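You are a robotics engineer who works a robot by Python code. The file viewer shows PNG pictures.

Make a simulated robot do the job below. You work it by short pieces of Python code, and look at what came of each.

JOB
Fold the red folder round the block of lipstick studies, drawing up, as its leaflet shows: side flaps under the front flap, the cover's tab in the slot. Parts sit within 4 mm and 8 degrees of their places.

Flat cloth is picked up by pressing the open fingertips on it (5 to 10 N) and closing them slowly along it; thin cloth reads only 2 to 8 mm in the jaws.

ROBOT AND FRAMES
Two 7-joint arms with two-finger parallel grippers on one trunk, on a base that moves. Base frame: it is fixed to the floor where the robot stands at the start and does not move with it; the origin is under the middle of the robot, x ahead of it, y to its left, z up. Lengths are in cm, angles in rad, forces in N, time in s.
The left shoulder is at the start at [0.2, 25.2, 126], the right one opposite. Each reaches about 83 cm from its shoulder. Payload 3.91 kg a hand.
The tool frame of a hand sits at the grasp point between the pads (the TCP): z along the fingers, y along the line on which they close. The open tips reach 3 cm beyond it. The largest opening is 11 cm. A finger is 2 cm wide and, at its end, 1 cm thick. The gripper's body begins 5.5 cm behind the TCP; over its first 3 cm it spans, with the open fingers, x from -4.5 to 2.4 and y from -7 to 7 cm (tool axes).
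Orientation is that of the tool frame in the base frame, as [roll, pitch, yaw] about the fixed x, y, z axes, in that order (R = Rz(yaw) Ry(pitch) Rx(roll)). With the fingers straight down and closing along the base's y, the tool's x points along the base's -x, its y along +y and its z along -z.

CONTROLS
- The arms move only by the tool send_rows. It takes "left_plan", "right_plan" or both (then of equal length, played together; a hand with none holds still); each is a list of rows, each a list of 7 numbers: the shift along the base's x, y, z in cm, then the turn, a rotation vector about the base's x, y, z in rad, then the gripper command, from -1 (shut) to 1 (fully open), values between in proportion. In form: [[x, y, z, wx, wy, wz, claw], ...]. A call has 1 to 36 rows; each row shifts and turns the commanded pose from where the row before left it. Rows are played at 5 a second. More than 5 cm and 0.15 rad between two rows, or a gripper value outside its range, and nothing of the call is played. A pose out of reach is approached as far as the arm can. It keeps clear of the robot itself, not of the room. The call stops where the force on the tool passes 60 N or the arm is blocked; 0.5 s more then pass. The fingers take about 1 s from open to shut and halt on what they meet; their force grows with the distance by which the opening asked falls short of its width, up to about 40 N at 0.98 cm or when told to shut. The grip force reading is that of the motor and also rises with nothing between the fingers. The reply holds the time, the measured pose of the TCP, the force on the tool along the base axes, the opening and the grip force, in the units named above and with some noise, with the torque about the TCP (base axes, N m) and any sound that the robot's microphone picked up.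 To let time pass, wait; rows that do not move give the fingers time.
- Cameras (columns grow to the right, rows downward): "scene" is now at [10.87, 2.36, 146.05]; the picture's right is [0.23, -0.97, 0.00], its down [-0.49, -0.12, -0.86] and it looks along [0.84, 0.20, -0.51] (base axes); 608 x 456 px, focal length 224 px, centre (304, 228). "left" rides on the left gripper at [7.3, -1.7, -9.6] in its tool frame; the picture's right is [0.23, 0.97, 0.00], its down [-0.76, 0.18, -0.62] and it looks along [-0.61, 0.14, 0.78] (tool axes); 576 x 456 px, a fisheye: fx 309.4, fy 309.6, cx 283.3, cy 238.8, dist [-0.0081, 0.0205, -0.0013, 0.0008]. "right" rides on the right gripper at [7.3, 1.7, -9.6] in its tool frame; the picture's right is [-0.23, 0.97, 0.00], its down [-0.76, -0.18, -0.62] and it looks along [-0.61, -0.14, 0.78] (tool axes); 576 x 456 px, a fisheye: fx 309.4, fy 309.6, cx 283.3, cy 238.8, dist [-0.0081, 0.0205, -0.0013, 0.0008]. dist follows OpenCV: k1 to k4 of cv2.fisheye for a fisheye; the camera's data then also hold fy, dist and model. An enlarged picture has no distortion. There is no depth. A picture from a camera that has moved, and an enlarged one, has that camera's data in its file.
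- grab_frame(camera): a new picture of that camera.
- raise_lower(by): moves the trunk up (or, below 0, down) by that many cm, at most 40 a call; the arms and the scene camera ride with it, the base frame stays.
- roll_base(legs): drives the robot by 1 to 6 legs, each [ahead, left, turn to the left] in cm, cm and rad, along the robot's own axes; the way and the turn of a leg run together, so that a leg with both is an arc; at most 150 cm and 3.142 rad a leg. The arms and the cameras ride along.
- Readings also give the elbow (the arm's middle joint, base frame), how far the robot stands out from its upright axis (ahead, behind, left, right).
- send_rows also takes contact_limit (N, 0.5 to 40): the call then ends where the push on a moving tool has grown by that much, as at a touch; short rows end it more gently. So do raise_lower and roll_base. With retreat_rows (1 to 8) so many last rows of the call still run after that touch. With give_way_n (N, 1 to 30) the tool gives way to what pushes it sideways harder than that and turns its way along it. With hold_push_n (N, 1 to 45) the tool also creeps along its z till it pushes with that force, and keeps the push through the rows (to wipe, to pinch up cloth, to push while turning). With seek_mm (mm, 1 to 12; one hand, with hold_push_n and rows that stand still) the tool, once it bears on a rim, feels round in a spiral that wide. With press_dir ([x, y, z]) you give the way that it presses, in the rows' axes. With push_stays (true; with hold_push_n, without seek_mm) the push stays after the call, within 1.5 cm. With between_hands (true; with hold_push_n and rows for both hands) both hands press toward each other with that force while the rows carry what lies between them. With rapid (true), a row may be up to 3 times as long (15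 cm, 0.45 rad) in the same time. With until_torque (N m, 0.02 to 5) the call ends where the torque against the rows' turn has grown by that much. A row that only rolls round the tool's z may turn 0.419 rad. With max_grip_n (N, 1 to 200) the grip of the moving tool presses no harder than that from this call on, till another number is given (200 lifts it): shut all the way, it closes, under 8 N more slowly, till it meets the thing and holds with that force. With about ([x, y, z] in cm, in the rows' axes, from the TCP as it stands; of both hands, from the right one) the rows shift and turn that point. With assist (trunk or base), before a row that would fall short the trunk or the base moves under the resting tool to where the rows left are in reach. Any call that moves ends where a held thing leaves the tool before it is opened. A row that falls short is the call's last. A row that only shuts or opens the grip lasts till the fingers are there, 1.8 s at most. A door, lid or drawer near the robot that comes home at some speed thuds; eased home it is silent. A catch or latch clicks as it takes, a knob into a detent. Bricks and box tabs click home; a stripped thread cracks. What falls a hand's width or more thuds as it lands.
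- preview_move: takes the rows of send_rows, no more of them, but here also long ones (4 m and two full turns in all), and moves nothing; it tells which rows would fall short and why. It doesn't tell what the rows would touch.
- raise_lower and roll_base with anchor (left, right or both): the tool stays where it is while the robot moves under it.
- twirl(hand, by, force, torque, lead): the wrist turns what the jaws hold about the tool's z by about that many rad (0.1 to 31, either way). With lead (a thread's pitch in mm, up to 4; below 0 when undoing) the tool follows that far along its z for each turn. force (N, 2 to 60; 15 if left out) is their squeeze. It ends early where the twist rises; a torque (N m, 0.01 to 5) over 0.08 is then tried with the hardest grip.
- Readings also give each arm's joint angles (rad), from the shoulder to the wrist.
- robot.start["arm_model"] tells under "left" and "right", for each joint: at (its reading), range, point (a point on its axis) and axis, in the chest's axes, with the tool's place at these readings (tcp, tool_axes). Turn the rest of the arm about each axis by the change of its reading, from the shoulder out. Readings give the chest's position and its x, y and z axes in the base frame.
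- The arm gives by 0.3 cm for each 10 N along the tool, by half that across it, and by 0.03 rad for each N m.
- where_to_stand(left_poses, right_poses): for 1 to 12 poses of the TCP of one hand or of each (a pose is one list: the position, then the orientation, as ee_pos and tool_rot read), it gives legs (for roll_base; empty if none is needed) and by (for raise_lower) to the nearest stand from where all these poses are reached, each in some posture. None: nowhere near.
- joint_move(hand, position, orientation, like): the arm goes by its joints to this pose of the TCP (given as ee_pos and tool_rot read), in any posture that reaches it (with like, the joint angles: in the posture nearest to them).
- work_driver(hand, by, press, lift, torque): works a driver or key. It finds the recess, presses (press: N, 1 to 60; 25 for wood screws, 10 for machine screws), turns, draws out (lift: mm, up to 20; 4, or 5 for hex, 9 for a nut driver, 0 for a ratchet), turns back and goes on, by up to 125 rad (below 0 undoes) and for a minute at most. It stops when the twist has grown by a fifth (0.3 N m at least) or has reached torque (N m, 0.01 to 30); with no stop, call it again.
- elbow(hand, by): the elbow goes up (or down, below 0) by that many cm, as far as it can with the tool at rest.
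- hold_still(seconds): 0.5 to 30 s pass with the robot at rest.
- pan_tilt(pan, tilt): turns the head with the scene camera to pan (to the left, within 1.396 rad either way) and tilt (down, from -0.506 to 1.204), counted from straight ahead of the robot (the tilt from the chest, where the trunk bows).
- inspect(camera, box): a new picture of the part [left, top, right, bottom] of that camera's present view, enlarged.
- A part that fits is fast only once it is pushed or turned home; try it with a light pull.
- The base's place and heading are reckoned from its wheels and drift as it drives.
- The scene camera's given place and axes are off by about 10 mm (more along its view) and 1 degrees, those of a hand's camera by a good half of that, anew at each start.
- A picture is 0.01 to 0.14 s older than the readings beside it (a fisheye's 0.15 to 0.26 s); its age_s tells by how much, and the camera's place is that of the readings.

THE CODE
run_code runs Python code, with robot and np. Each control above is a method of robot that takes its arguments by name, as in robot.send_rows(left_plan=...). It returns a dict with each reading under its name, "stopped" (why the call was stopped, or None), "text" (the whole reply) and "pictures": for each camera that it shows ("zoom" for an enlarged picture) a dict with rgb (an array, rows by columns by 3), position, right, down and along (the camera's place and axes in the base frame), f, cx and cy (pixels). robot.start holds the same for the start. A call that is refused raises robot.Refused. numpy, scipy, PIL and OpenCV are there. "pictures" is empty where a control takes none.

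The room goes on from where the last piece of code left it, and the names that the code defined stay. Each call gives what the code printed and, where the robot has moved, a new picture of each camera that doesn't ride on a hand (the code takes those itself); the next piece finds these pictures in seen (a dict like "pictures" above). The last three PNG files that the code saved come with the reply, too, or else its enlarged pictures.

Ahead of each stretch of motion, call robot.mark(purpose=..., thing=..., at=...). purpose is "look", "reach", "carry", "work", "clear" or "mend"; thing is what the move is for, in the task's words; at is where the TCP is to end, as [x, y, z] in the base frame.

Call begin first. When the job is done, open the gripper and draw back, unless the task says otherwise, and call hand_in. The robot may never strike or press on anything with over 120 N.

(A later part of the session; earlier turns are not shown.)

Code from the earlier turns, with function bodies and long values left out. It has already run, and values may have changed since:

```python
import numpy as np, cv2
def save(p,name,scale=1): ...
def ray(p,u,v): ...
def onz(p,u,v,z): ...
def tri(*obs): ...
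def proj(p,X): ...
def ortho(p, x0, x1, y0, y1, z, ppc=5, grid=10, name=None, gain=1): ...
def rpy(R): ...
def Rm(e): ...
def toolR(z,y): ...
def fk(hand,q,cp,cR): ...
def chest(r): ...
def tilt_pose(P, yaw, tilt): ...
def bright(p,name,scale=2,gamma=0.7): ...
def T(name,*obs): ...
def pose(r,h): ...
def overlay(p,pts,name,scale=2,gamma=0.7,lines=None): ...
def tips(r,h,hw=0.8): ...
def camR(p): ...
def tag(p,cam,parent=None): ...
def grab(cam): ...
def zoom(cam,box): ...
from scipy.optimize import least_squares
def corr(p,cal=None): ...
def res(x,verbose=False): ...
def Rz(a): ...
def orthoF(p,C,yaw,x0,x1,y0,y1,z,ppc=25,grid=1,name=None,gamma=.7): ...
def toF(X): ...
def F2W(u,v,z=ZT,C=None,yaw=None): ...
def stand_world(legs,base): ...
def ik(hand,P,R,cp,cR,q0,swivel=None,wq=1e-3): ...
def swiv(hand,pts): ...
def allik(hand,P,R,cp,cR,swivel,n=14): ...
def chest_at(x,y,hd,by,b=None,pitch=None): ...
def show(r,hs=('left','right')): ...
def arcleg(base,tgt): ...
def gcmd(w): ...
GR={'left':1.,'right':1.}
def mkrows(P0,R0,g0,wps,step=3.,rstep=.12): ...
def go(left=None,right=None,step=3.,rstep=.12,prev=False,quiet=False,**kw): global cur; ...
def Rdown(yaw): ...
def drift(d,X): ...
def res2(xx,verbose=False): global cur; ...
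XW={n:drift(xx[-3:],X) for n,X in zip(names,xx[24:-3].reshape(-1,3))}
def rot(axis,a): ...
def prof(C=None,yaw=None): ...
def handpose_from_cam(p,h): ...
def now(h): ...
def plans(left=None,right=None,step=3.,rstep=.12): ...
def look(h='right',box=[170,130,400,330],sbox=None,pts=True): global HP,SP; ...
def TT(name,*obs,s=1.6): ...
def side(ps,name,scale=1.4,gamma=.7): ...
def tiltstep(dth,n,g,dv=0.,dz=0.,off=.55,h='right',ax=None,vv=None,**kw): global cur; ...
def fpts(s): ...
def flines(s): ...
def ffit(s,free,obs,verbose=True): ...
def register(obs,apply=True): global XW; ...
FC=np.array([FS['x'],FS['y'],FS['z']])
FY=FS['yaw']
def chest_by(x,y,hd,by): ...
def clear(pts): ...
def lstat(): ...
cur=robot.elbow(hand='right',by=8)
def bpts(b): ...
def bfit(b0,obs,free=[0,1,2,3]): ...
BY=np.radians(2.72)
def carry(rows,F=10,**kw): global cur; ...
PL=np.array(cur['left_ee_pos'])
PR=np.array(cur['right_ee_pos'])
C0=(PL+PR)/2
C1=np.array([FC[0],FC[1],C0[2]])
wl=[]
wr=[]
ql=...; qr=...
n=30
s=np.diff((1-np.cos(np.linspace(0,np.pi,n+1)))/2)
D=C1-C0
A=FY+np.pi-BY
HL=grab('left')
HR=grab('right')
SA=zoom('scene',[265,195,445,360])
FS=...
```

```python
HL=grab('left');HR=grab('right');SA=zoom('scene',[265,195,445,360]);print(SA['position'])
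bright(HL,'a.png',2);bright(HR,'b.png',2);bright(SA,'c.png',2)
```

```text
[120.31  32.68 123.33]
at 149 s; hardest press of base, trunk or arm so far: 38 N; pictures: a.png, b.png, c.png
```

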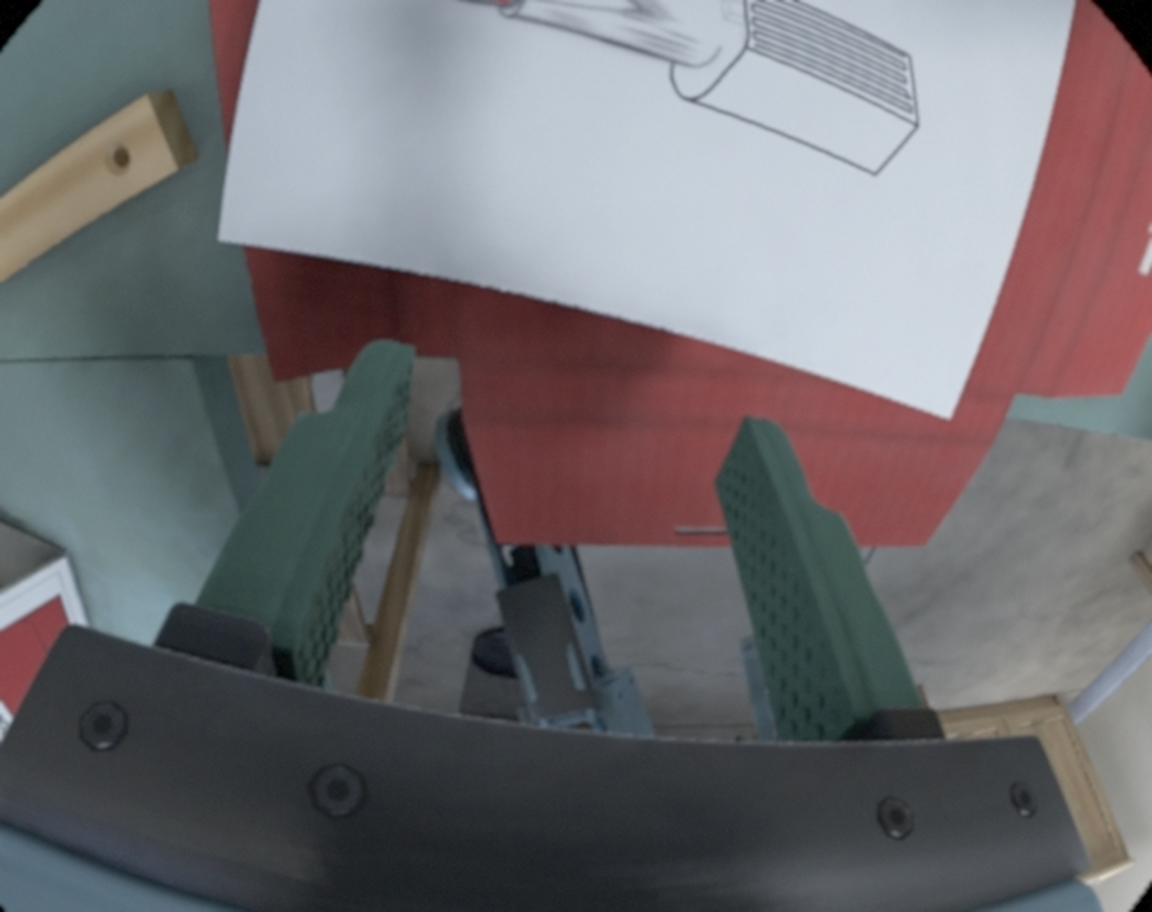

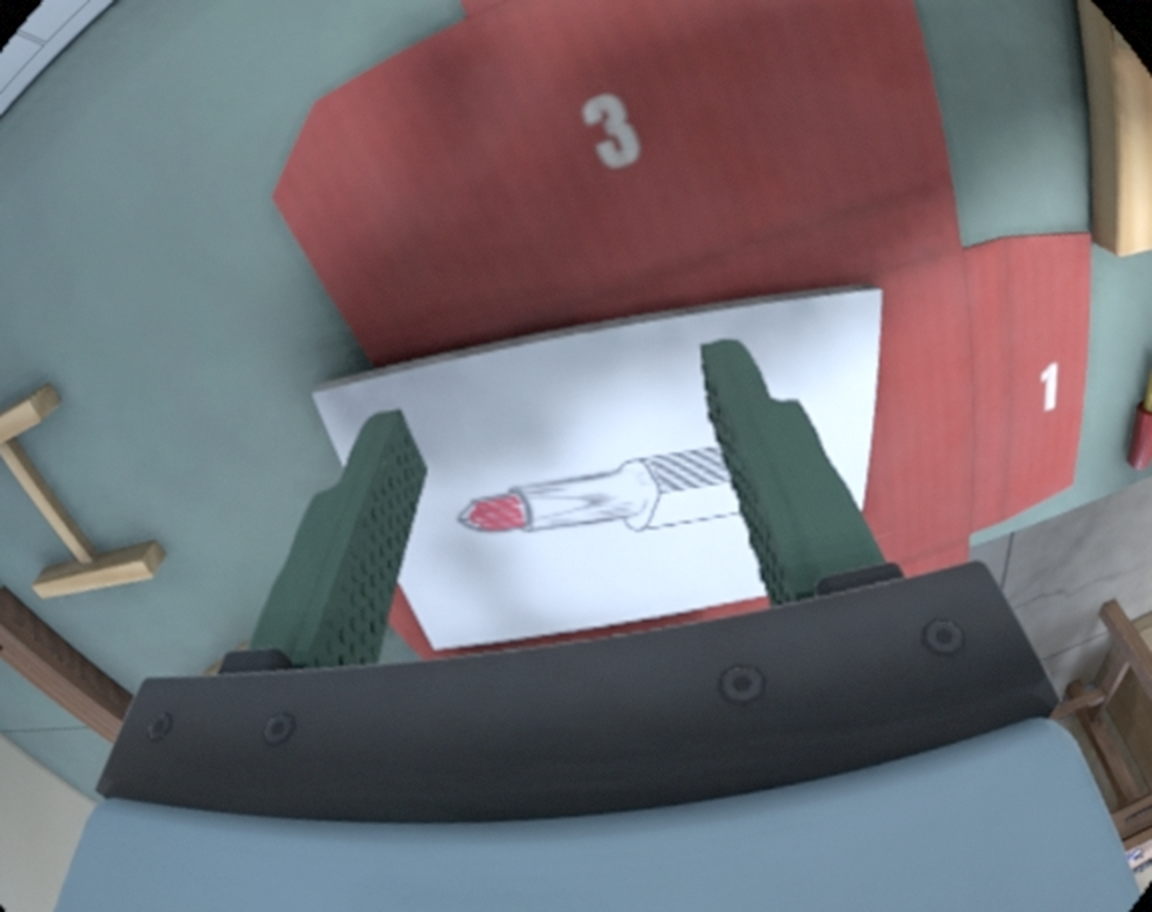

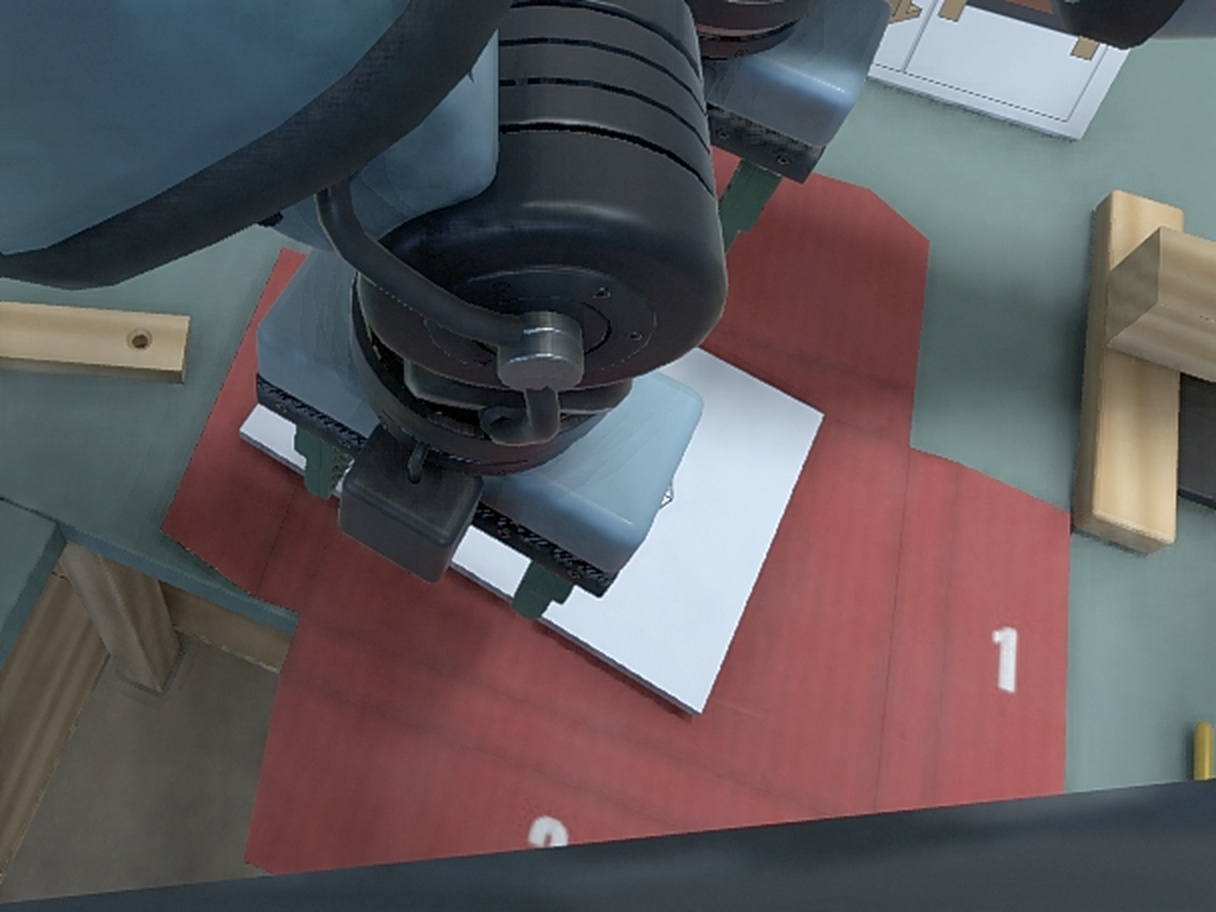

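```python
FS=ffit(FS,['x','y','z','yaw','L2'],[(SA,2,dict(nLf=(299,614),Lef=(163,528),Lec=(281,248),FeL=(245,860),CeR=(869,186),CsR=(929,241),nRc=(911,448),Rec=(1070,513))),
 (HR,2,dict(CsL=(273,197),CeL=(315,101),nRc=(962,248),Rec=(1090,234),Ref=(1073,484),nRf=(970,535))),(HL,2,dict(nLf=(458,358),FeL=(498,543),FeR=(928,544),Lef=(275,381),nRf=(1013,395)))])
FC=np.array([FS['x'],FS['y'],FS['z']]);FY=FS['yaw'];U=Rz(FY)[:,0];V=Rz(FY)[:,1]
Bc={}
for k,ob in dict(cr=[(SA,823,414),(HR,881,289)],fr=[(SA,701,713),(HL,951,418)],fl=[(SA,239,432),(HL,218,240),(HR,436,649)]).items():
    X,e=tri(*[(corr(p),u/2,v/2) for p,u,v in ob]);Bc[k]=X;print(k,X,toF(X),e)
Bc['cl']=Bc['cr']+Bc['fl']-Bc['fr'];print(toF(Bc['cl']),toF(np.mean(list(Bc.values()),0)))
print('foot',onz(corr(SA),1078/2,510/2,75.5),'stick',onz(corr(SA),189/2,317/2,75.3),XW['s_nr'])
```

```text
{'x': 115.15, 'y': 13.18, 'z': 74.05, 'yaw': -84.7, 'L2': 32.1} res [  1.   4.   3.   2.   8.  -5.   1.   9.   3.   6.   3.   3.   3.   0.   3.   4.  -4.   4.  -5.   6.   0.  -3.  -2.  -6.  -1.  -4.   2.  -3.  -6.  -0.  -1.
  -1.  -6.   2. -12.  -8.   4.  -1.]
cr [108.85   5.12  74.98] [ 7.45 -7.01  0.93] [0.03, 0.03]
fr [110.68  19.45  78.27] [-6.65 -3.87  4.22] [0.59, 0.59]
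fl [131.09  16.75  76.47] [-2.1  16.2   2.42] [0.45, 0.99, 0.59]
[12.   13.07 -0.87] [2.67 4.6  1.67]
foot [98.74  5.19 75.5 ] stick [135.26  12.57  75.3 ] [135.28  12.44  75.26]
at 149 s; hardest press of base, trunk or arm so far: 38 N; pictures: none, as the robot has not moved
```

```python
robot.mark(purpose='mend',thing='block of lipstick studies',at=[111,9,85])
L=[([127,17,85.5],None,None,3),([127,9,86],Rdown(FY+np.pi),None,4)];R_=[([115,3,85],None,None,3),([110.5,8,85.5],Rdown(FY+np.pi-0.8),None,6)]
go(L,R_,prev=True);go(L,R_);lstat();print([l for l in cur['text'].split('\n') if 'leant' in l or 'hardest' in l])
cur=robot.elbow(hand='left',by=-6);lstat()
leg=arcleg(cur['robot x, y, heading'],[109.5,56,-1.3]);print(leg)
cur=robot.roll_base(legs=[leg],anchor='both');show(cur);lstat()
```

```text
every row is in reach
t 150.8 stopped None base [110.57, 51.13, -1.048] chest [113.36, 46.33, 110.12] 0.531
  left [126.98   9.05  85.97] [3.141, 0.0, -1.479] F [-0.1, -0.5, -0.6] T [-0.01, -0.03, 0.03] w 7.03 g 0.1 elb [146.51, 27.33, 120.07] q [ 2.49 -0.1  -2.14  1.58 -1.11  1.01  1.  ]
  right [110.52   8.11  85.38] [-3.138, 0.002, -2.286] F [-0.2, -0.3, 0.1] T [-0.03, 0.0, -0.01] w 7.03 g 0.1 elb [80.45, 0.9, 106.99] q [ 2.01  0.97 -1.64  2.34  1.43 -1.5  -0.53]
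   left swivel 0.70 clear 26.5  right swivel 0.02
['the left upper arm leant on something, up to 21 N', 'hardest press of base, trunk or arm so far: 38 N']
   left swivel 0.40 clear 20.7  right swivel 0.02
[-4.918140908298796, 0.8975953785381837, -0.252]
t 154.4 stopped None base [109.29, 56.24, -1.298] chest [111.0, 50.86, 110.09] 0.532
  left [127.18   9.11  86.08] [3.135, -0.002, -1.473] F [-0.2, 0.6, -0.5] T [0.01, -0.03, 0.03] w 7.03 g 0.0 elb [150.3, 26.53, 115.47] q [ 2.34  0.28 -1.99  1.67 -1.36  1.2   1.13]
  right [110.55   8.16  85.37] [3.138, 0.002, -2.281] F [-1.2, 0.4, -0.3] T [-0.01, -0.02, 0.0] w 7.03 g 0.1 elb [79.96, 10.0, 106.66] q [ 2.03  0.58 -1.63  1.92  1.49 -1.5  -0.82]
   left swivel 0.41 clear 20.9  right swivel 0.01
at 154 s; hardest press of base, trunk or arm so far: 38 N; pictures: scene
```

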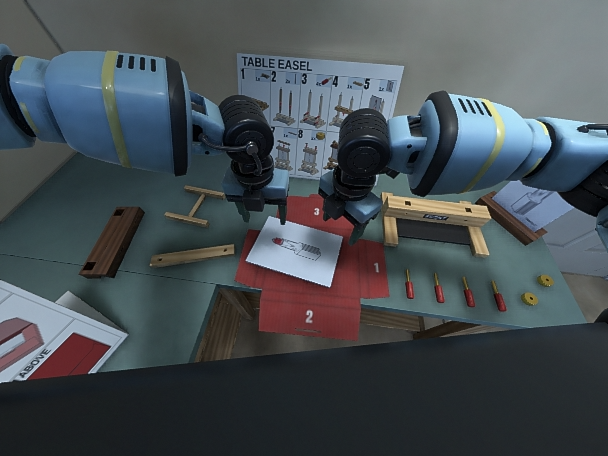

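```python
_show=show
def show(r,hs=('left','right')):
    _show(r,hs)
    for l in r['text'].split('\n'):
        if any(k in l for k in ('leant','sound','heard','click','thud','short','left the')): print('  !!',l)
print([l for l in cur['text'].split('\n') if 'leant' in l])
HL=grab('left');HR=grab('right');SA=zoom('scene',[215,185,415,345])
bright(HL,'a.png',2);bright(HR,'b.png',2);bright(SA,'c.png',2)
```

```text
[]
at 154 s; hardest press of base, trunk or arm so far: 38 N; pictures: a.png, b.png, c.png
```

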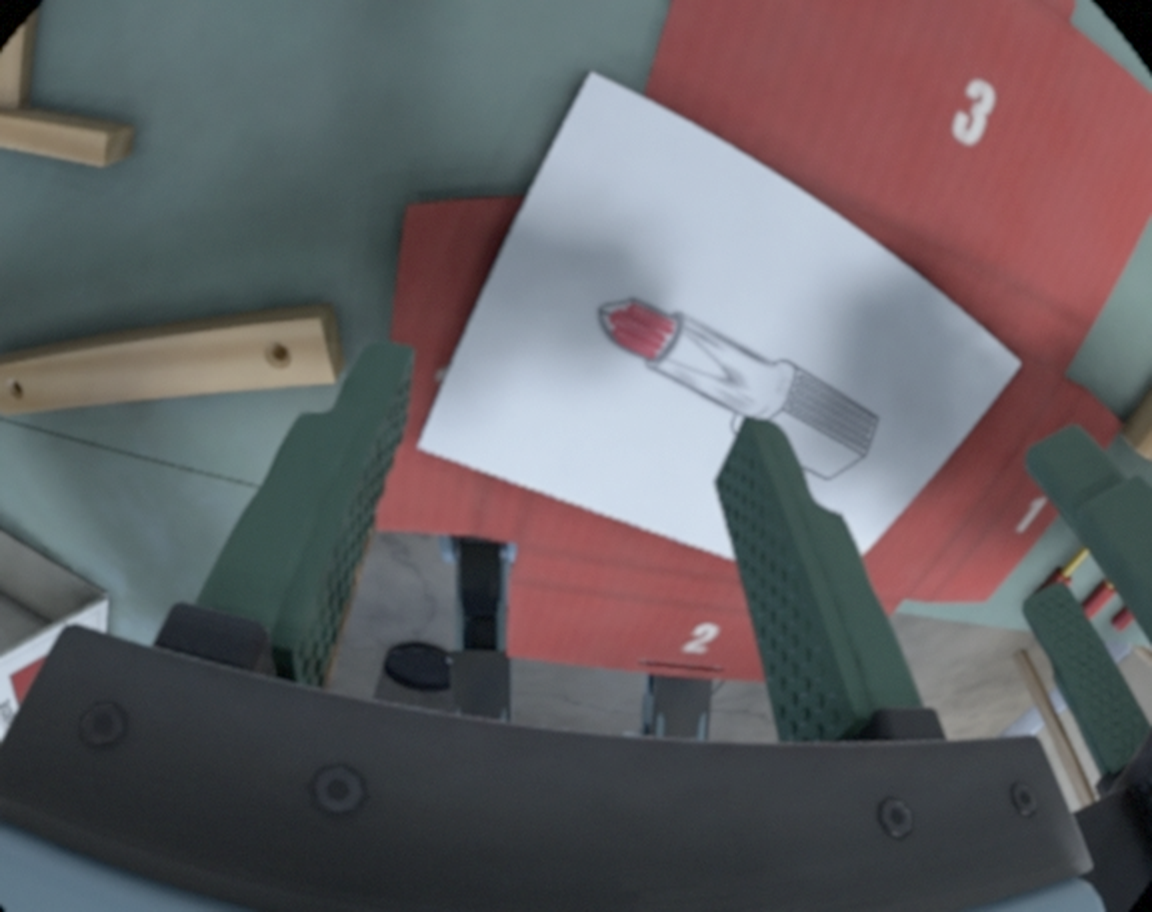

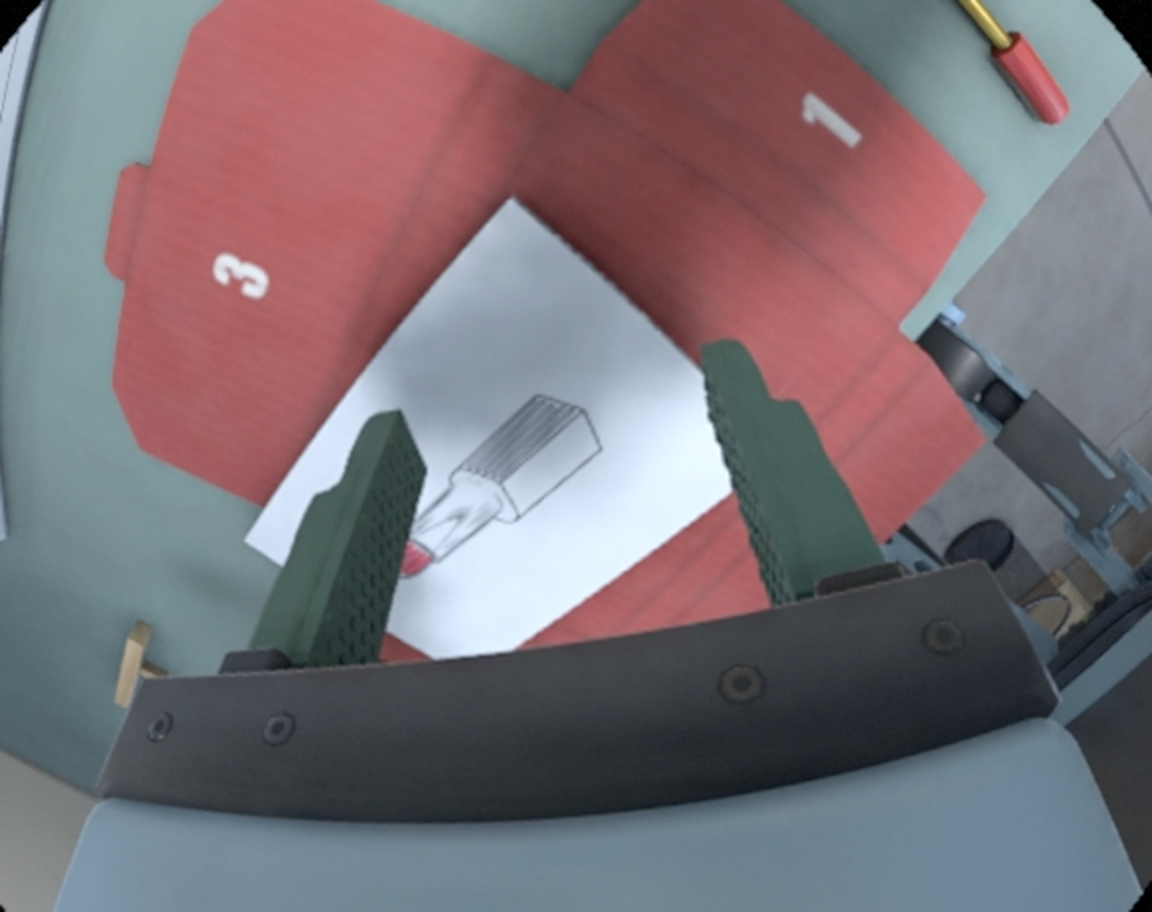

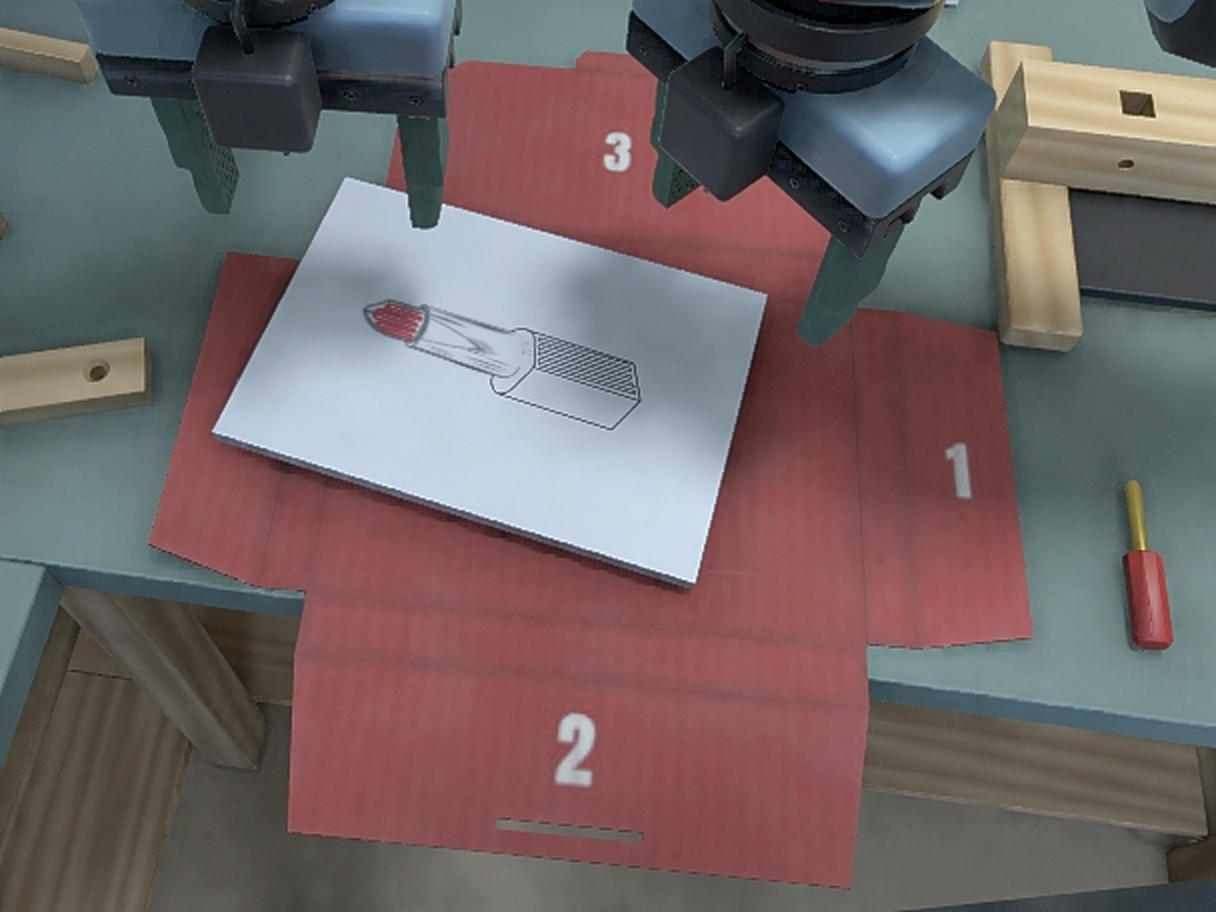

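```python
oS=(SA,2,dict(nLf=(305,591),Lef=(150,544),Lec=(227,252),FeL=(289,831),FeR=(851,886),nRf=(867,643),nRc=(855,308),Rec=(997,331),Ref=(1032,638),CeL=(466,61),slotL=(497,825),slotR=(643,838)))
oR=(HR,2,dict(nRc=(568,92),nRf=(899,328),Ref=(986,196),FeR=(986,439),CeR=(192,29),CeL=(113,387),CsL=(141,450)))
oL=(HL,2,dict(Lec=(406,205),nRc=(1067,378),nRf=(897,601),FeL=(507,658)))
for o_ in (oR,oL): ffit(FS,['x','y','z','yaw'],[o_])
FS=ffit(FS,['x','y','z','yaw','L2'],[oS]);FC=np.array([FS['x'],FS['y'],FS['z']]);FY=FS['yaw'];U=Rz(FY)[:,0];V=Rz(FY)[:,1]
Bc={}
for k,ob in dict(cr=[(SA,767,295),(HR,512,197),(HL,1022,363)],fr=[(SA,696,582),(HL,864,555)],fl=[(SA,212,431),(HL,417,448)],cl=[(SA,348,178),(HL,591,71),(HR,245,541)]).items():
    X,e=tri(*[(corr(p),u/2,v/2) for p,u,v in ob]);Bc[k]=X;print(k,X,toF(X),e)
bc=toF(np.mean(list(Bc.values()),0));d=toF(Bc['cl'])-toF(Bc['fl'])+toF(Bc['cr'])-toF(Bc['fr']);ba=np.arctan2(d[1],d[0]);print(bc,np.degrees(ba))
```

```text
{'x': 115.08, 'y': 13.17, 'z': 73.97, 'yaw': -84.7} res [-2. -0.  0. -0. -0. -2. -1.  3.  1. -3.  1.  1.  2.  1.]
{'x': 115.1, 'y': 13.19, 'z': 74.24, 'yaw': -85.2} res [ 0.  1. -2. -0.  6.  2. -4. -3.]
{'x': 115.33, 'y': 13.01, 'z': 73.97, 'yaw': -84.8, 'L2': 20.8} res [ 0.  0. -3. -1. -1. -1.  1.  2. -1.  2.  3.  1. -3. -2. -0.  3.  2. -0.  1.  3.  1. -4. -1. -3.]
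cr [108.65   5.06  74.87] [ 7.31 -7.37  0.9 ] [0.26, 0.21, 0.09]
fr [109.75  17.78  74.28] [-5.25 -5.13  0.31] [1.06, 1.06]
fl [130.62  16.54  76.08] [-2.14 15.55  2.11] [0.16, 0.16]
cl [128.82   2.58  75.14] [11.6  12.5   1.17] [0.16, 0.08, 0.1]
[2.88 3.89 1.12] -11.374464205712142
at 154 s; hardest press of base, trunk or arm so far: 38 N; pictures: none, as the robot has not moved
```

```python
bc=toF((Bc['cr']+Bc['fl'])/2);d=toF(Bc['cl'])-toF(Bc['cr']);ba=np.arctan2(d[1],d[0])-np.pi/2;print(bc,np.degrees(ba))
pr=bc[:2]+(Rz(ba)@[0,-2,0])[:2]
PRt=F2W(pr[0],pr[1],FC[2]+1.45+3+.5);PLt=F2W(17,5,FC[2]+3+.4)
L=[(F2W(17,6,83),Rdown(FY+np.pi),None,5),(PLt,None,None,5)];R_=[(PRt+[0,0,3.5],Rdown(FY+np.pi/2+ba),1.0,8),(PRt,None,None,3)]
go(L,R_,prev=True)
robot.mark(purpose='mend',thing='block of lipstick studies',at=list(PRt))
go(L,R_);lstat()
def still(h,n=5,**kw):
    global cur
    cur=robot.send_rows(**{h+'_plan':[[0,0,0,0,0,0,GR[h]]]*n},**kw);show(cur,[h])
still('left',6,hold_push_n=18,push_stays=True)
still('right',8,hold_push_n=10);show(cur,['left'])
SA=zoom('scene',[215,185,415,345]);bright(SA,'c.png',2)
```

```text
[2.59 4.09 1.51] -12.176929305658073
every row is in reach
t 157.0 stopped None base [109.3, 56.23, -1.298] chest [111.04, 50.72, 109.99] 0.532
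  left [121.94  -3.56  77.36] [-3.139, -0.002, -1.481] F [-0.4, -0.2, 0.7] T [-0.01, -0.01, -0.01] w 7.03 g 0.0 elb [136.06, 22.69, 104.96] q [ 2.02 -0.18 -1.97  0.7  -1.33  1.26  0.68]
  right [117.83  10.98  78.93] [-3.141, -0.002, 3.022] F [0.0, 0.5, -1.0] T [0.06, -0.01, -0.02] w 11.0 g 0.0 elb [87.73, 9.38, 102.13] q [ 1.9   0.35 -1.66  1.77  1.35 -1.46  0.26]
   left swivel 0.33 clear 27.2  right swivel -0.04
t 158.6 stopped None base [109.3, 56.23, -1.298] chest [110.99, 50.95, 109.94] 0.531
  left [122.    -3.54  77.27] [-3.141, -0.004, -1.483] F [1.7, 2.9, 18.5] T [0.11, 0.08, -0.06] w 6.96 g 0.1 elb [135.6, 22.68, 104.57] q [ 2.01 -0.18 -1.96  0.68 -1.33  1.26  0.67]
t 160.4 stopped None base [109.3, 56.23, -1.298] chest [110.97, 51.0, 109.95] 0.53
  right [117.94  11.02  77.81] [-3.141, -0.001, 3.02] F [-2.2, -0.1, 10.0] T [0.1, 0.0, 0.0] w 10.99 g 0.0 elb [87.51, 9.7, 101.51] q [ 1.88  0.35 -1.67  1.76  1.33 -1.44  0.26]
t 160.4 stopped None base [109.3, 56.23, -1.298] chest [110.97, 51.0, 109.95] 0.53
  left [122.    -3.54  77.27] [-3.141, -0.006, -1.483] F [1.7, 3.0, 17.9] T [0.1, 0.04, -0.06] w 6.96 g 0.1 elb [135.6, 22.68, 104.57] q [ 2.01 -0.19 -1.96  0.68 -1.34  1.26  0.67]
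at 160 s; hardest press of base, trunk or arm so far: 38 N; pictures: scene, c.png
```

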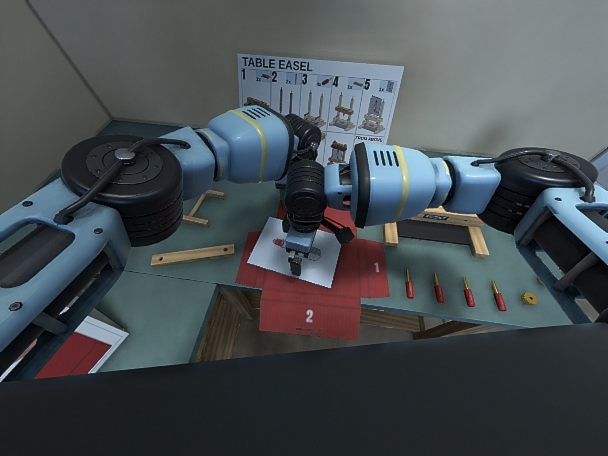

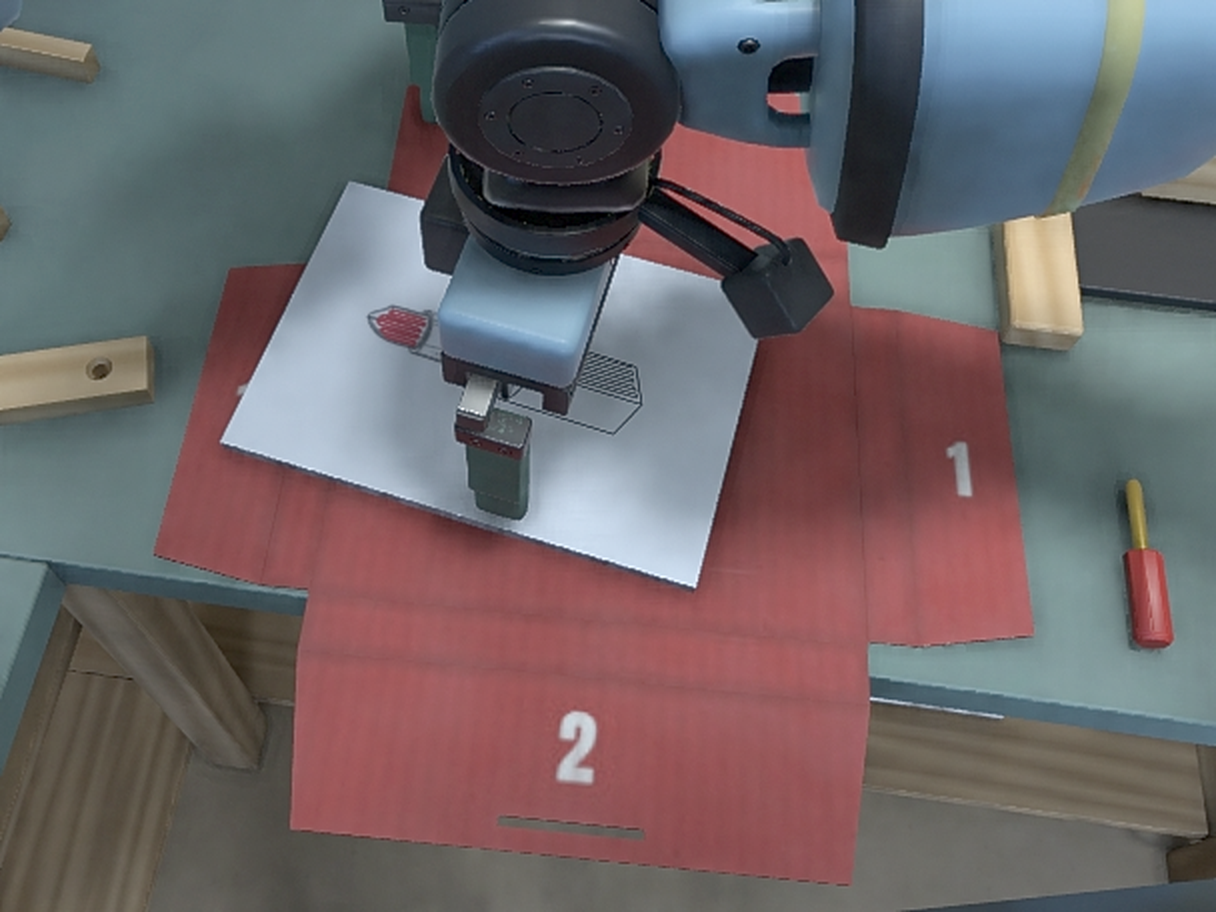

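```python
def blockfit(SA,d,s=2,z=None):
    # block pose in the folder's frame from top corners in a picture
    c=corr(SA);z=FC[2]+.68 if z is None else z
    M=dict(cr=(7.1,-10.22),fr=(-7.1,-10.22),fl=(-7.1,10.22),cl=(7.1,10.22))
    def f(x): return np.concatenate([proj(c,F2W(*(x[:2]+(Rz(x[2])@[*M[k],0])[:2]),z))*s-uv for k,uv in d.items()])
    so=least_squares(f,np.zeros(3));print('block in folder',so.x[:2],round(np.degrees(so.x[2]),2),np.round(so.fun));return so.x
def setF(s):
    global FS,FC,FY,U,V
    FS=s;FC=np.array([FS['x'],FS['y'],FS['z']]);FY=FS['yaw'];U=Rz(FY)[:,0];V=Rz(FY)[:,1]
setF(ffit(FS,['x','y','z','yaw','L2'],[(SA,2,dict(nLf=(309,589),Lef=(154,554),Lec=(230,268),FeL=(291,829),FeR=(853,884),nRf=(868,642),nRc=(855,306),Rec=(999,329),Ref=(1034,636)))]))
b=blockfit(SA,dict(fr=(697,586),fl=(220,440),cl=(350,181)))
def slide(b,n,F=10):
    global cur
    P,_=now('right');C=F2W(b[0],b[1],FC[2]+.7);D=FC-C;D[2]=0
    s=np.diff((1-np.cos(np.linspace(0,np.pi,n+1)))/2)
    cur=robot.send_rows(right_plan=[list(D*k)+[0,0,-b[2]*k,GR['right']] for k in s],about=list(C-P),hold_push_n=F);show(cur)
robot.mark(purpose='mend',thing='block of lipstick studies',at=list(F2W(0,-2,77.7)))
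slide(b,14)
SA=zoom('scene',[215,185,415,345]);bright(SA,'c.png',2)
```

```text
{'x': 115.31, 'y': 12.97, 'z': 74.0, 'yaw': -84.9, 'L2': -1.2} res [-1. -1. -1.  0. -0.  1.  2. -0. -2.  1.  3. -1. -1. -1. -1.  4.  1. -1.]
block in folder [2.72 4.29] -12.23 [-1.  0.  1.  1. -0. -1.]
t 163.5 stopped None base [109.3, 56.24, -1.298] chest [111.02, 50.99, 109.94] 0.53
  left [122.    -3.54  77.27] [-3.141, -0.004, -1.483] F [0.5, 3.3, 18.0] T [0.12, 0.08, -0.06] w 6.96 g 0.1 elb [135.6, 22.68, 104.57] q [ 2.01 -0.19 -1.96  0.68 -1.34  1.26  0.67]
  right [113.62  12.99  77.85] [3.14, 0.008, -3.057] F [4.4, 0.2, 9.6] T [0.15, -0.01, -0.21] w 11.0 g 0.1 elb [83.05, 9.99, 101.79] q [ 1.88  0.48 -1.69  1.94  1.3  -1.43  0.1 ]
at 164 s; hardest press of base, trunk or arm so far: 38 N; pictures: scene, c.png
```

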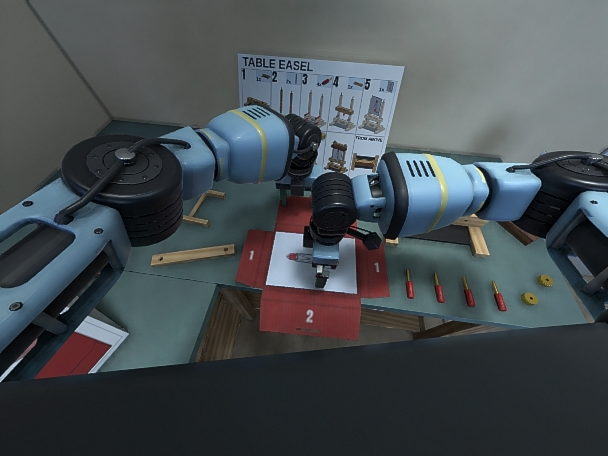

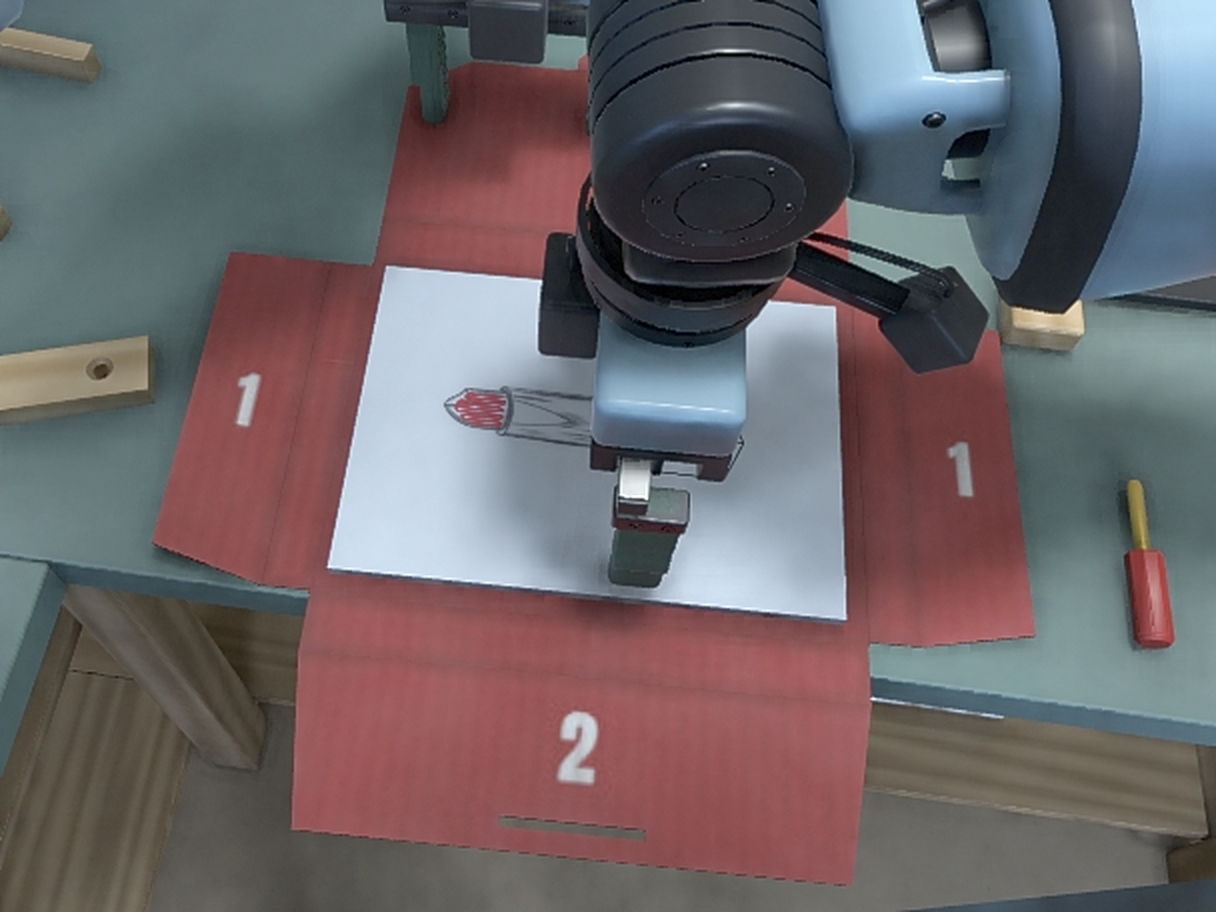

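```python
setF(ffit(FS,['x','y','z','yaw','L2'],[(SA,2,dict(nLf=(309,589),nLc=(373,267),Lef=(153,543),Lec=(231,252),FeL=(292,829),FeR=(854,884),nRf=(869,643),nRc=(855,306),Rec=(1000,330),Ref=(1035,636)))]))
b=blockfit(SA,dict(fr=(846,618),fl=(327,568),cl=(385,266),cr=(835,306)))
```

```text
{'x': 115.29, 'y': 12.95, 'z': 73.88, 'yaw': -84.8, 'L2': 18.7} res [ 0. -0. -1. -2. -1. -1. -1.  0.  3.  0. -2.  1.  3. -1. -1. -0. -2.  4.  1. -0.]
block in folder [0.08 0.19] -0.25 [-0. -0.  0. -1.  0.  1. -1.  0.]
at 164 s; hardest press of base, trunk or arm so far: 38 N; pictures: none, as the robot has not moved
```

```python
slide(b*1.0,3)
SA=zoom('scene',[215,185,415,345])
RH=Rdown(FY+np.pi/2)   # closing along u, camera toward -v
PRe=F2W(2.3,-17.6-0.95-0.45,FC[2]+3+0.5);PLp=F2W(0,8.3,FC[2]+.68+3+.5)
PL,_=now('left');PR,_=now('right')
L=[(PL+[0,0,2],None,None,2),(F2W(10,9,81),Rdown(FY+np.pi-0.8),None,6),(PLp+[0,0,2],RH,gcmd(8),6),(PLp,None,None,2)]
R_=[(PR+[0,0,1.5],None,None,2),(F2W(2.3,-12,81),RH,gcmd(4),6),(PRe+[0,0,2.5],RH,-0.97,6),(PRe,None,None,2)]
go(L,R_,prev=True)
robot.mark(purpose='reach',thing='right side flap',at=list(PRe))
go(L,R_);lstat()
still('left',6,hold_push_n=18,push_stays=True)
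HR=grab('right');SA=zoom('scene',[215,185,415,345]);bright(SA,'c.png',2);bright(HR,'b.png',2)
```

```text
t 164.4 stopped None base [109.3, 56.23, -1.298] chest [111.02, 50.98, 109.94] 0.531
  left [122.    -3.54  77.27] [-3.141, -0.004, -1.483] F [1.3, 2.4, 17.6] T [0.11, 0.07, 0.02] w 6.96 g 0.0 elb [135.6, 22.68, 104.57] q [ 2.01 -0.19 -1.96  0.68 -1.34  1.26  0.67]
  right [113.21  13.02  77.82] [3.141, 0.007, -3.051] F [3.8, -0.2, 9.3] T [0.19, -0.03, -0.16] w 11.0 g 0.0 elb [82.8, 9.97, 101.49] q [ 1.88  0.48 -1.69  1.94  1.3  -1.43  0.1 ]
every row is in reach
t 168.0 stopped None base [109.3, 56.24, -1.298] chest [111.0, 50.94, 110.26] 0.529
  left [123.68  13.74  78.02] [3.141, 0.0, -3.052] F [1.6, 1.8, 20.5] T [0.04, 0.02, 0.04] w 7.97 g 0.1 elb [149.45, 25.38, 109.57] q [ 2.16  0.23 -2.01  1.75 -1.59  1.14 -0.23]
  right [96.29  8.75 76.98] [-3.139, -0.003, -3.045] F [-1.3, -0.9, 5.9] T [0.0, -0.05, -0.01] w 0.02 g 30.6 elb [67.63, 16.16, 103.75] q [ 1.86  0.99 -1.71  2.09  1.27 -1.35 -0.24]
   left swivel 0.34 clear 18.6  right swivel 0.08
t 169.4 stopped None base [109.3, 56.23, -1.298] chest [111.01, 50.9, 110.23] 0.529
  left [123.68  13.74  78.02] [3.141, 0.0, -3.052] F [1.5, -1.1, 18.0] T [0.11, 0.02, 0.0] w 7.97 g 0.0 elb [149.2, 25.3, 109.67] q [ 2.16  0.23 -2.01  1.76 -1.59  1.14 -0.23]
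at 169 s; hardest press of base, trunk or arm so far: 38 N; pictures: scene, c.png, b.png
```

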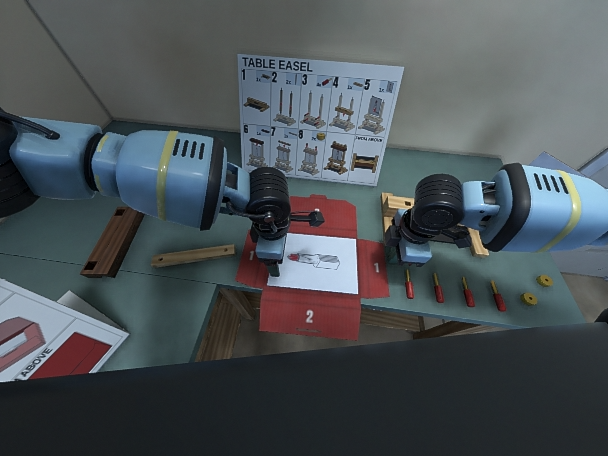

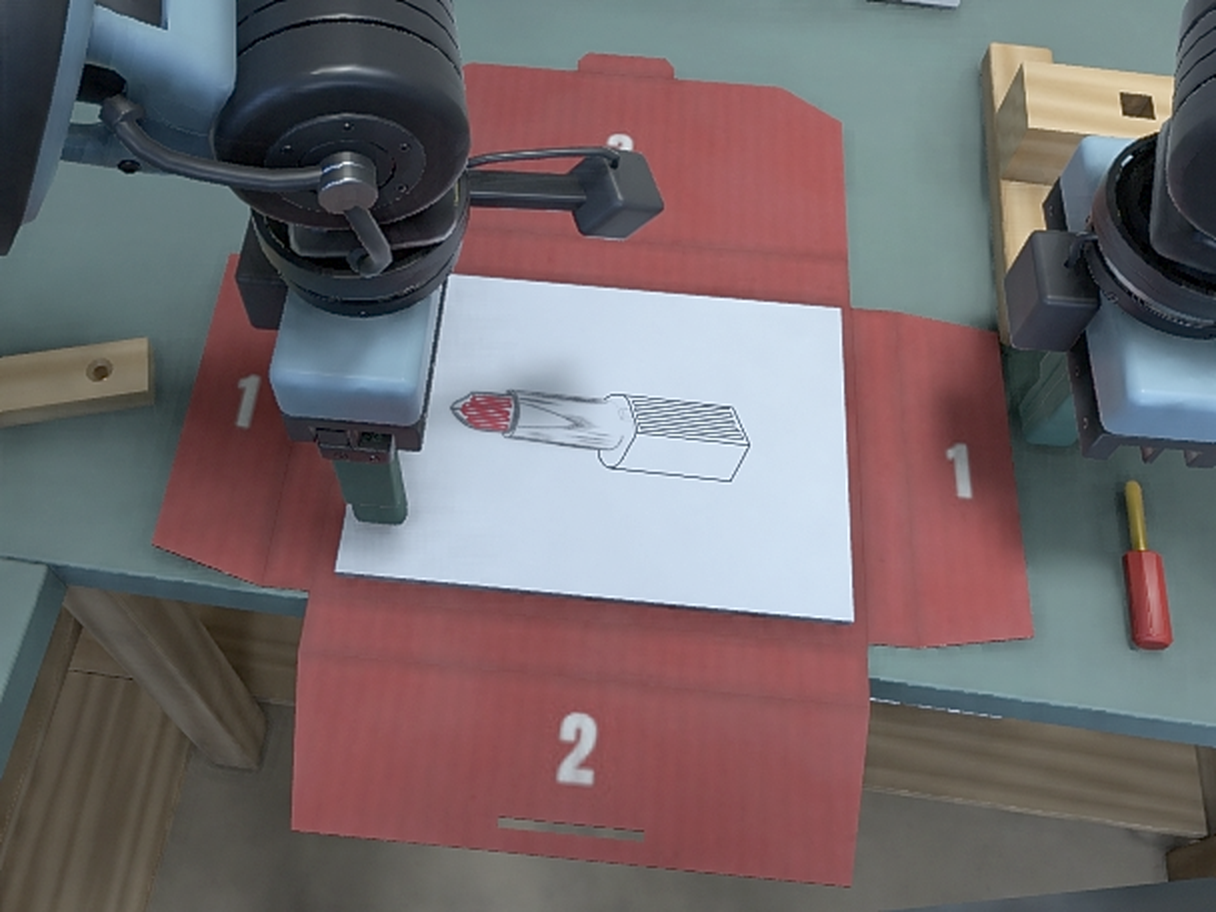

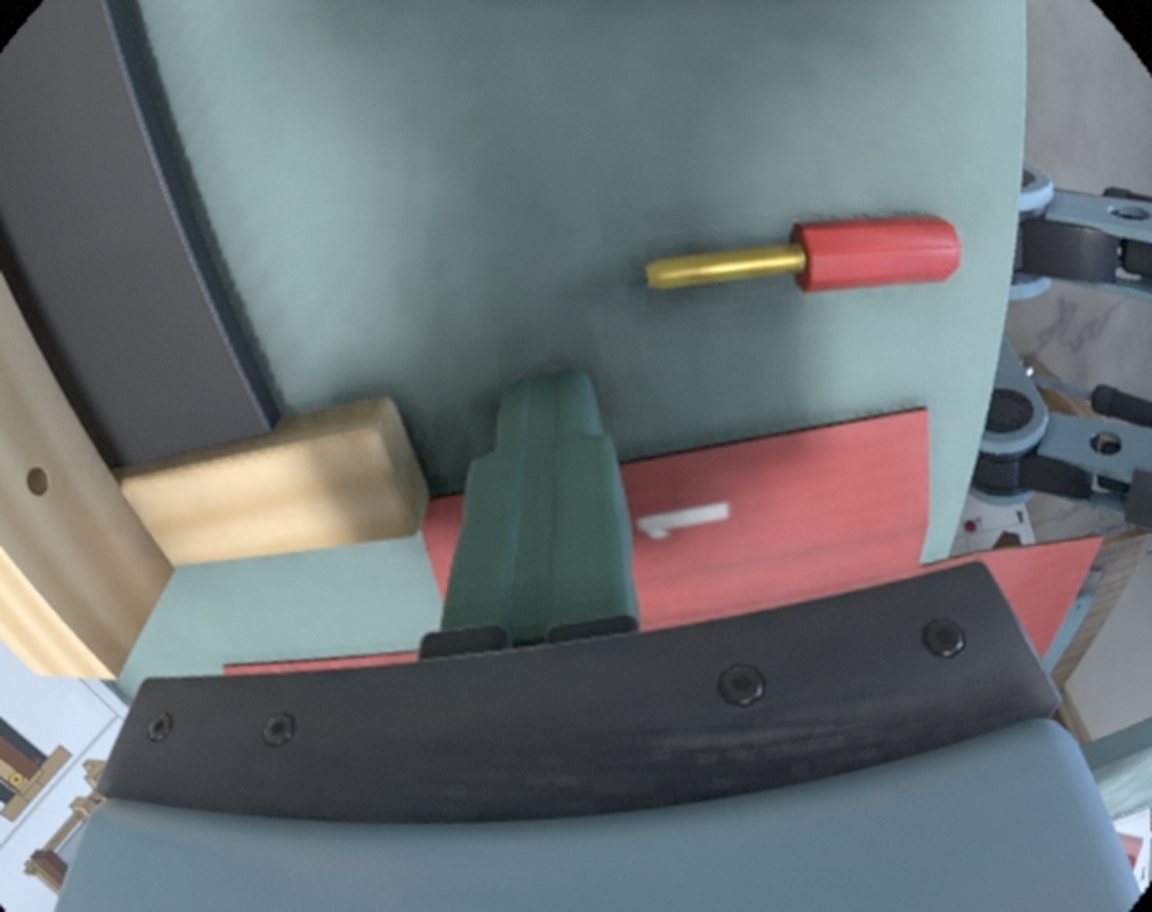

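```python
setF(ffit(FS,['x','y','z','yaw','L2'],[(SA,2,dict(nLf=(308,591),Lef=(152,544),Lec=(230,254),FeL=(292,829),FeR=(853,886),nRf=(868,645),nRc=(854,308),Ref=(1033,638),CeR=(778,87),CsR=(841,123)))]))
b=blockfit(SA,dict(fr=(854,620),fl=(335,571),cr=(841,309)))
ZR=74.12;ZL=74.3
P,R=now('right');print(toF(P),[toF(onz(corr(HR),u/2,v/2,ZR)) for u,v in ((927,409),(622,464),(430,499),(921,564))])
```

```text
{'x': 115.32, 'y': 12.99, 'z': 73.91, 'yaw': -84.8, 'L2': 19.7} res [ 0. -0. -2. -0. -2. -1.  2.  2. -3. -0.  2. -2. -2. -1.  1. -1.  4.  3.  0.  2.]
block in folder [ 0.06 -0.19] -0.25 [-0.  1.  0. -0. -0. -0.]
[  2.26 -19.42   3.2 ] [array([ -7.19, -17.54,   0.21]), array([  0.97, -17.57,   0.21]), array([  6.05, -17.58,   0.21]), array([ -7.94, -11.43,   0.21])]
at 169 s; hardest press of base, trunk or arm so far: 38 N; pictures: none, as the robot has not moved
```

```python
robot.mark(purpose='work',thing='right side flap',at=list(F2W(2.3,-9,79.3)))
GR['right']=-1.;g=-1.
cur=robot.send_rows(right_plan=[list(0.3*V+[0,0,.07])+[0,0,0,g],list(0.3*V)+[0,0,0,g],list(0.2*V)+[0,0,0,g]]);show(cur,['right']);print(toF(now('right')[0]))
still('right',5,hold_push_n=8,press_dir=list(V));P0,_=now('right');print(toF(P0))
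def arcrows(th0,th1,n,Lf,inw,g):
    th=np.radians(np.linspace(th0,th1,n+1));return [list(inw*Lf*(np.cos(a)-np.cos(b_))+[0,0,Lf*(np.sin(b_)-np.sin(a))])+[0,0,0,g] for a,b_ in zip(th[:-1],th[1:])]
if -18.75<toF(P0)[1]<-18.3:
    cur=robot.send_rows(right_plan=arcrows(0,6,4,4.47,V,g)+arcrows(6,16,4,4.47,V,g),hold_push_n=7,press_dir=list(V));show(cur);print(toF(now('right')[0]))
HR=zoom('right',[150,150,500,330]);SA=zoom('scene',[340,225,420,310]);bright(SA,'c.png',1.5);bright(HR,'b.png',2)
```

```text
t 170.5 stopped None base [109.3, 56.23, -1.298] chest [110.96, 50.92, 110.23] 0.529
  right [96.71  8.9  77.07] [-3.14, -0.009, -3.046] F [-7.1, 0.8, 8.8] T [0.03, 0.09, 0.02] w 0.02 g 31.7 elb [67.93, 15.56, 103.67] q [ 1.86  0.97 -1.71  2.09  1.28 -1.36 -0.23]
[  2.25 -19.03   3.18]
t 171.8 stopped None base [109.3, 56.23, -1.298] chest [110.98, 50.9, 110.23] 0.529
  right [96.98  8.88 77.  ] [-3.138, -0.009, -3.045] F [-4.9, -1.5, 7.6] T [0.03, 0.06, 0.03] w 0.02 g 31.2 elb [67.83, 15.39, 103.47] q [ 1.86  0.96 -1.71  2.09  1.27 -1.36 -0.23]
[  2.27 -18.66   3.27]
t 173.7 stopped None base [109.3, 56.23, -1.298] chest [110.85, 50.88, 109.94] 0.53
  left [123.68  13.74  78.02] [3.141, 0.0, -3.052] F [1.9, 0.4, 17.4] T [0.06, 0.07, 0.0] w 7.97 g 0.0 elb [149.2, 25.3, 109.67] q [ 2.16  0.23 -2.01  1.76 -1.59  1.14 -0.23]
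  right [97.24  8.85 77.95] [3.141, -0.013, -3.049] F [-6.7, -1.2, 1.1] T [0.03, 0.22, 0.01] w 0.02 g 31.7 elb [68.11, 15.19, 103.81] q [ 1.87  0.96 -1.7   2.1   1.29 -1.38 -0.22]
[  2.28 -18.54   4.04]
at 174 s; hardest press of base, trunk or arm so far: 38 N; pictures: scene, c.png, b.png
```

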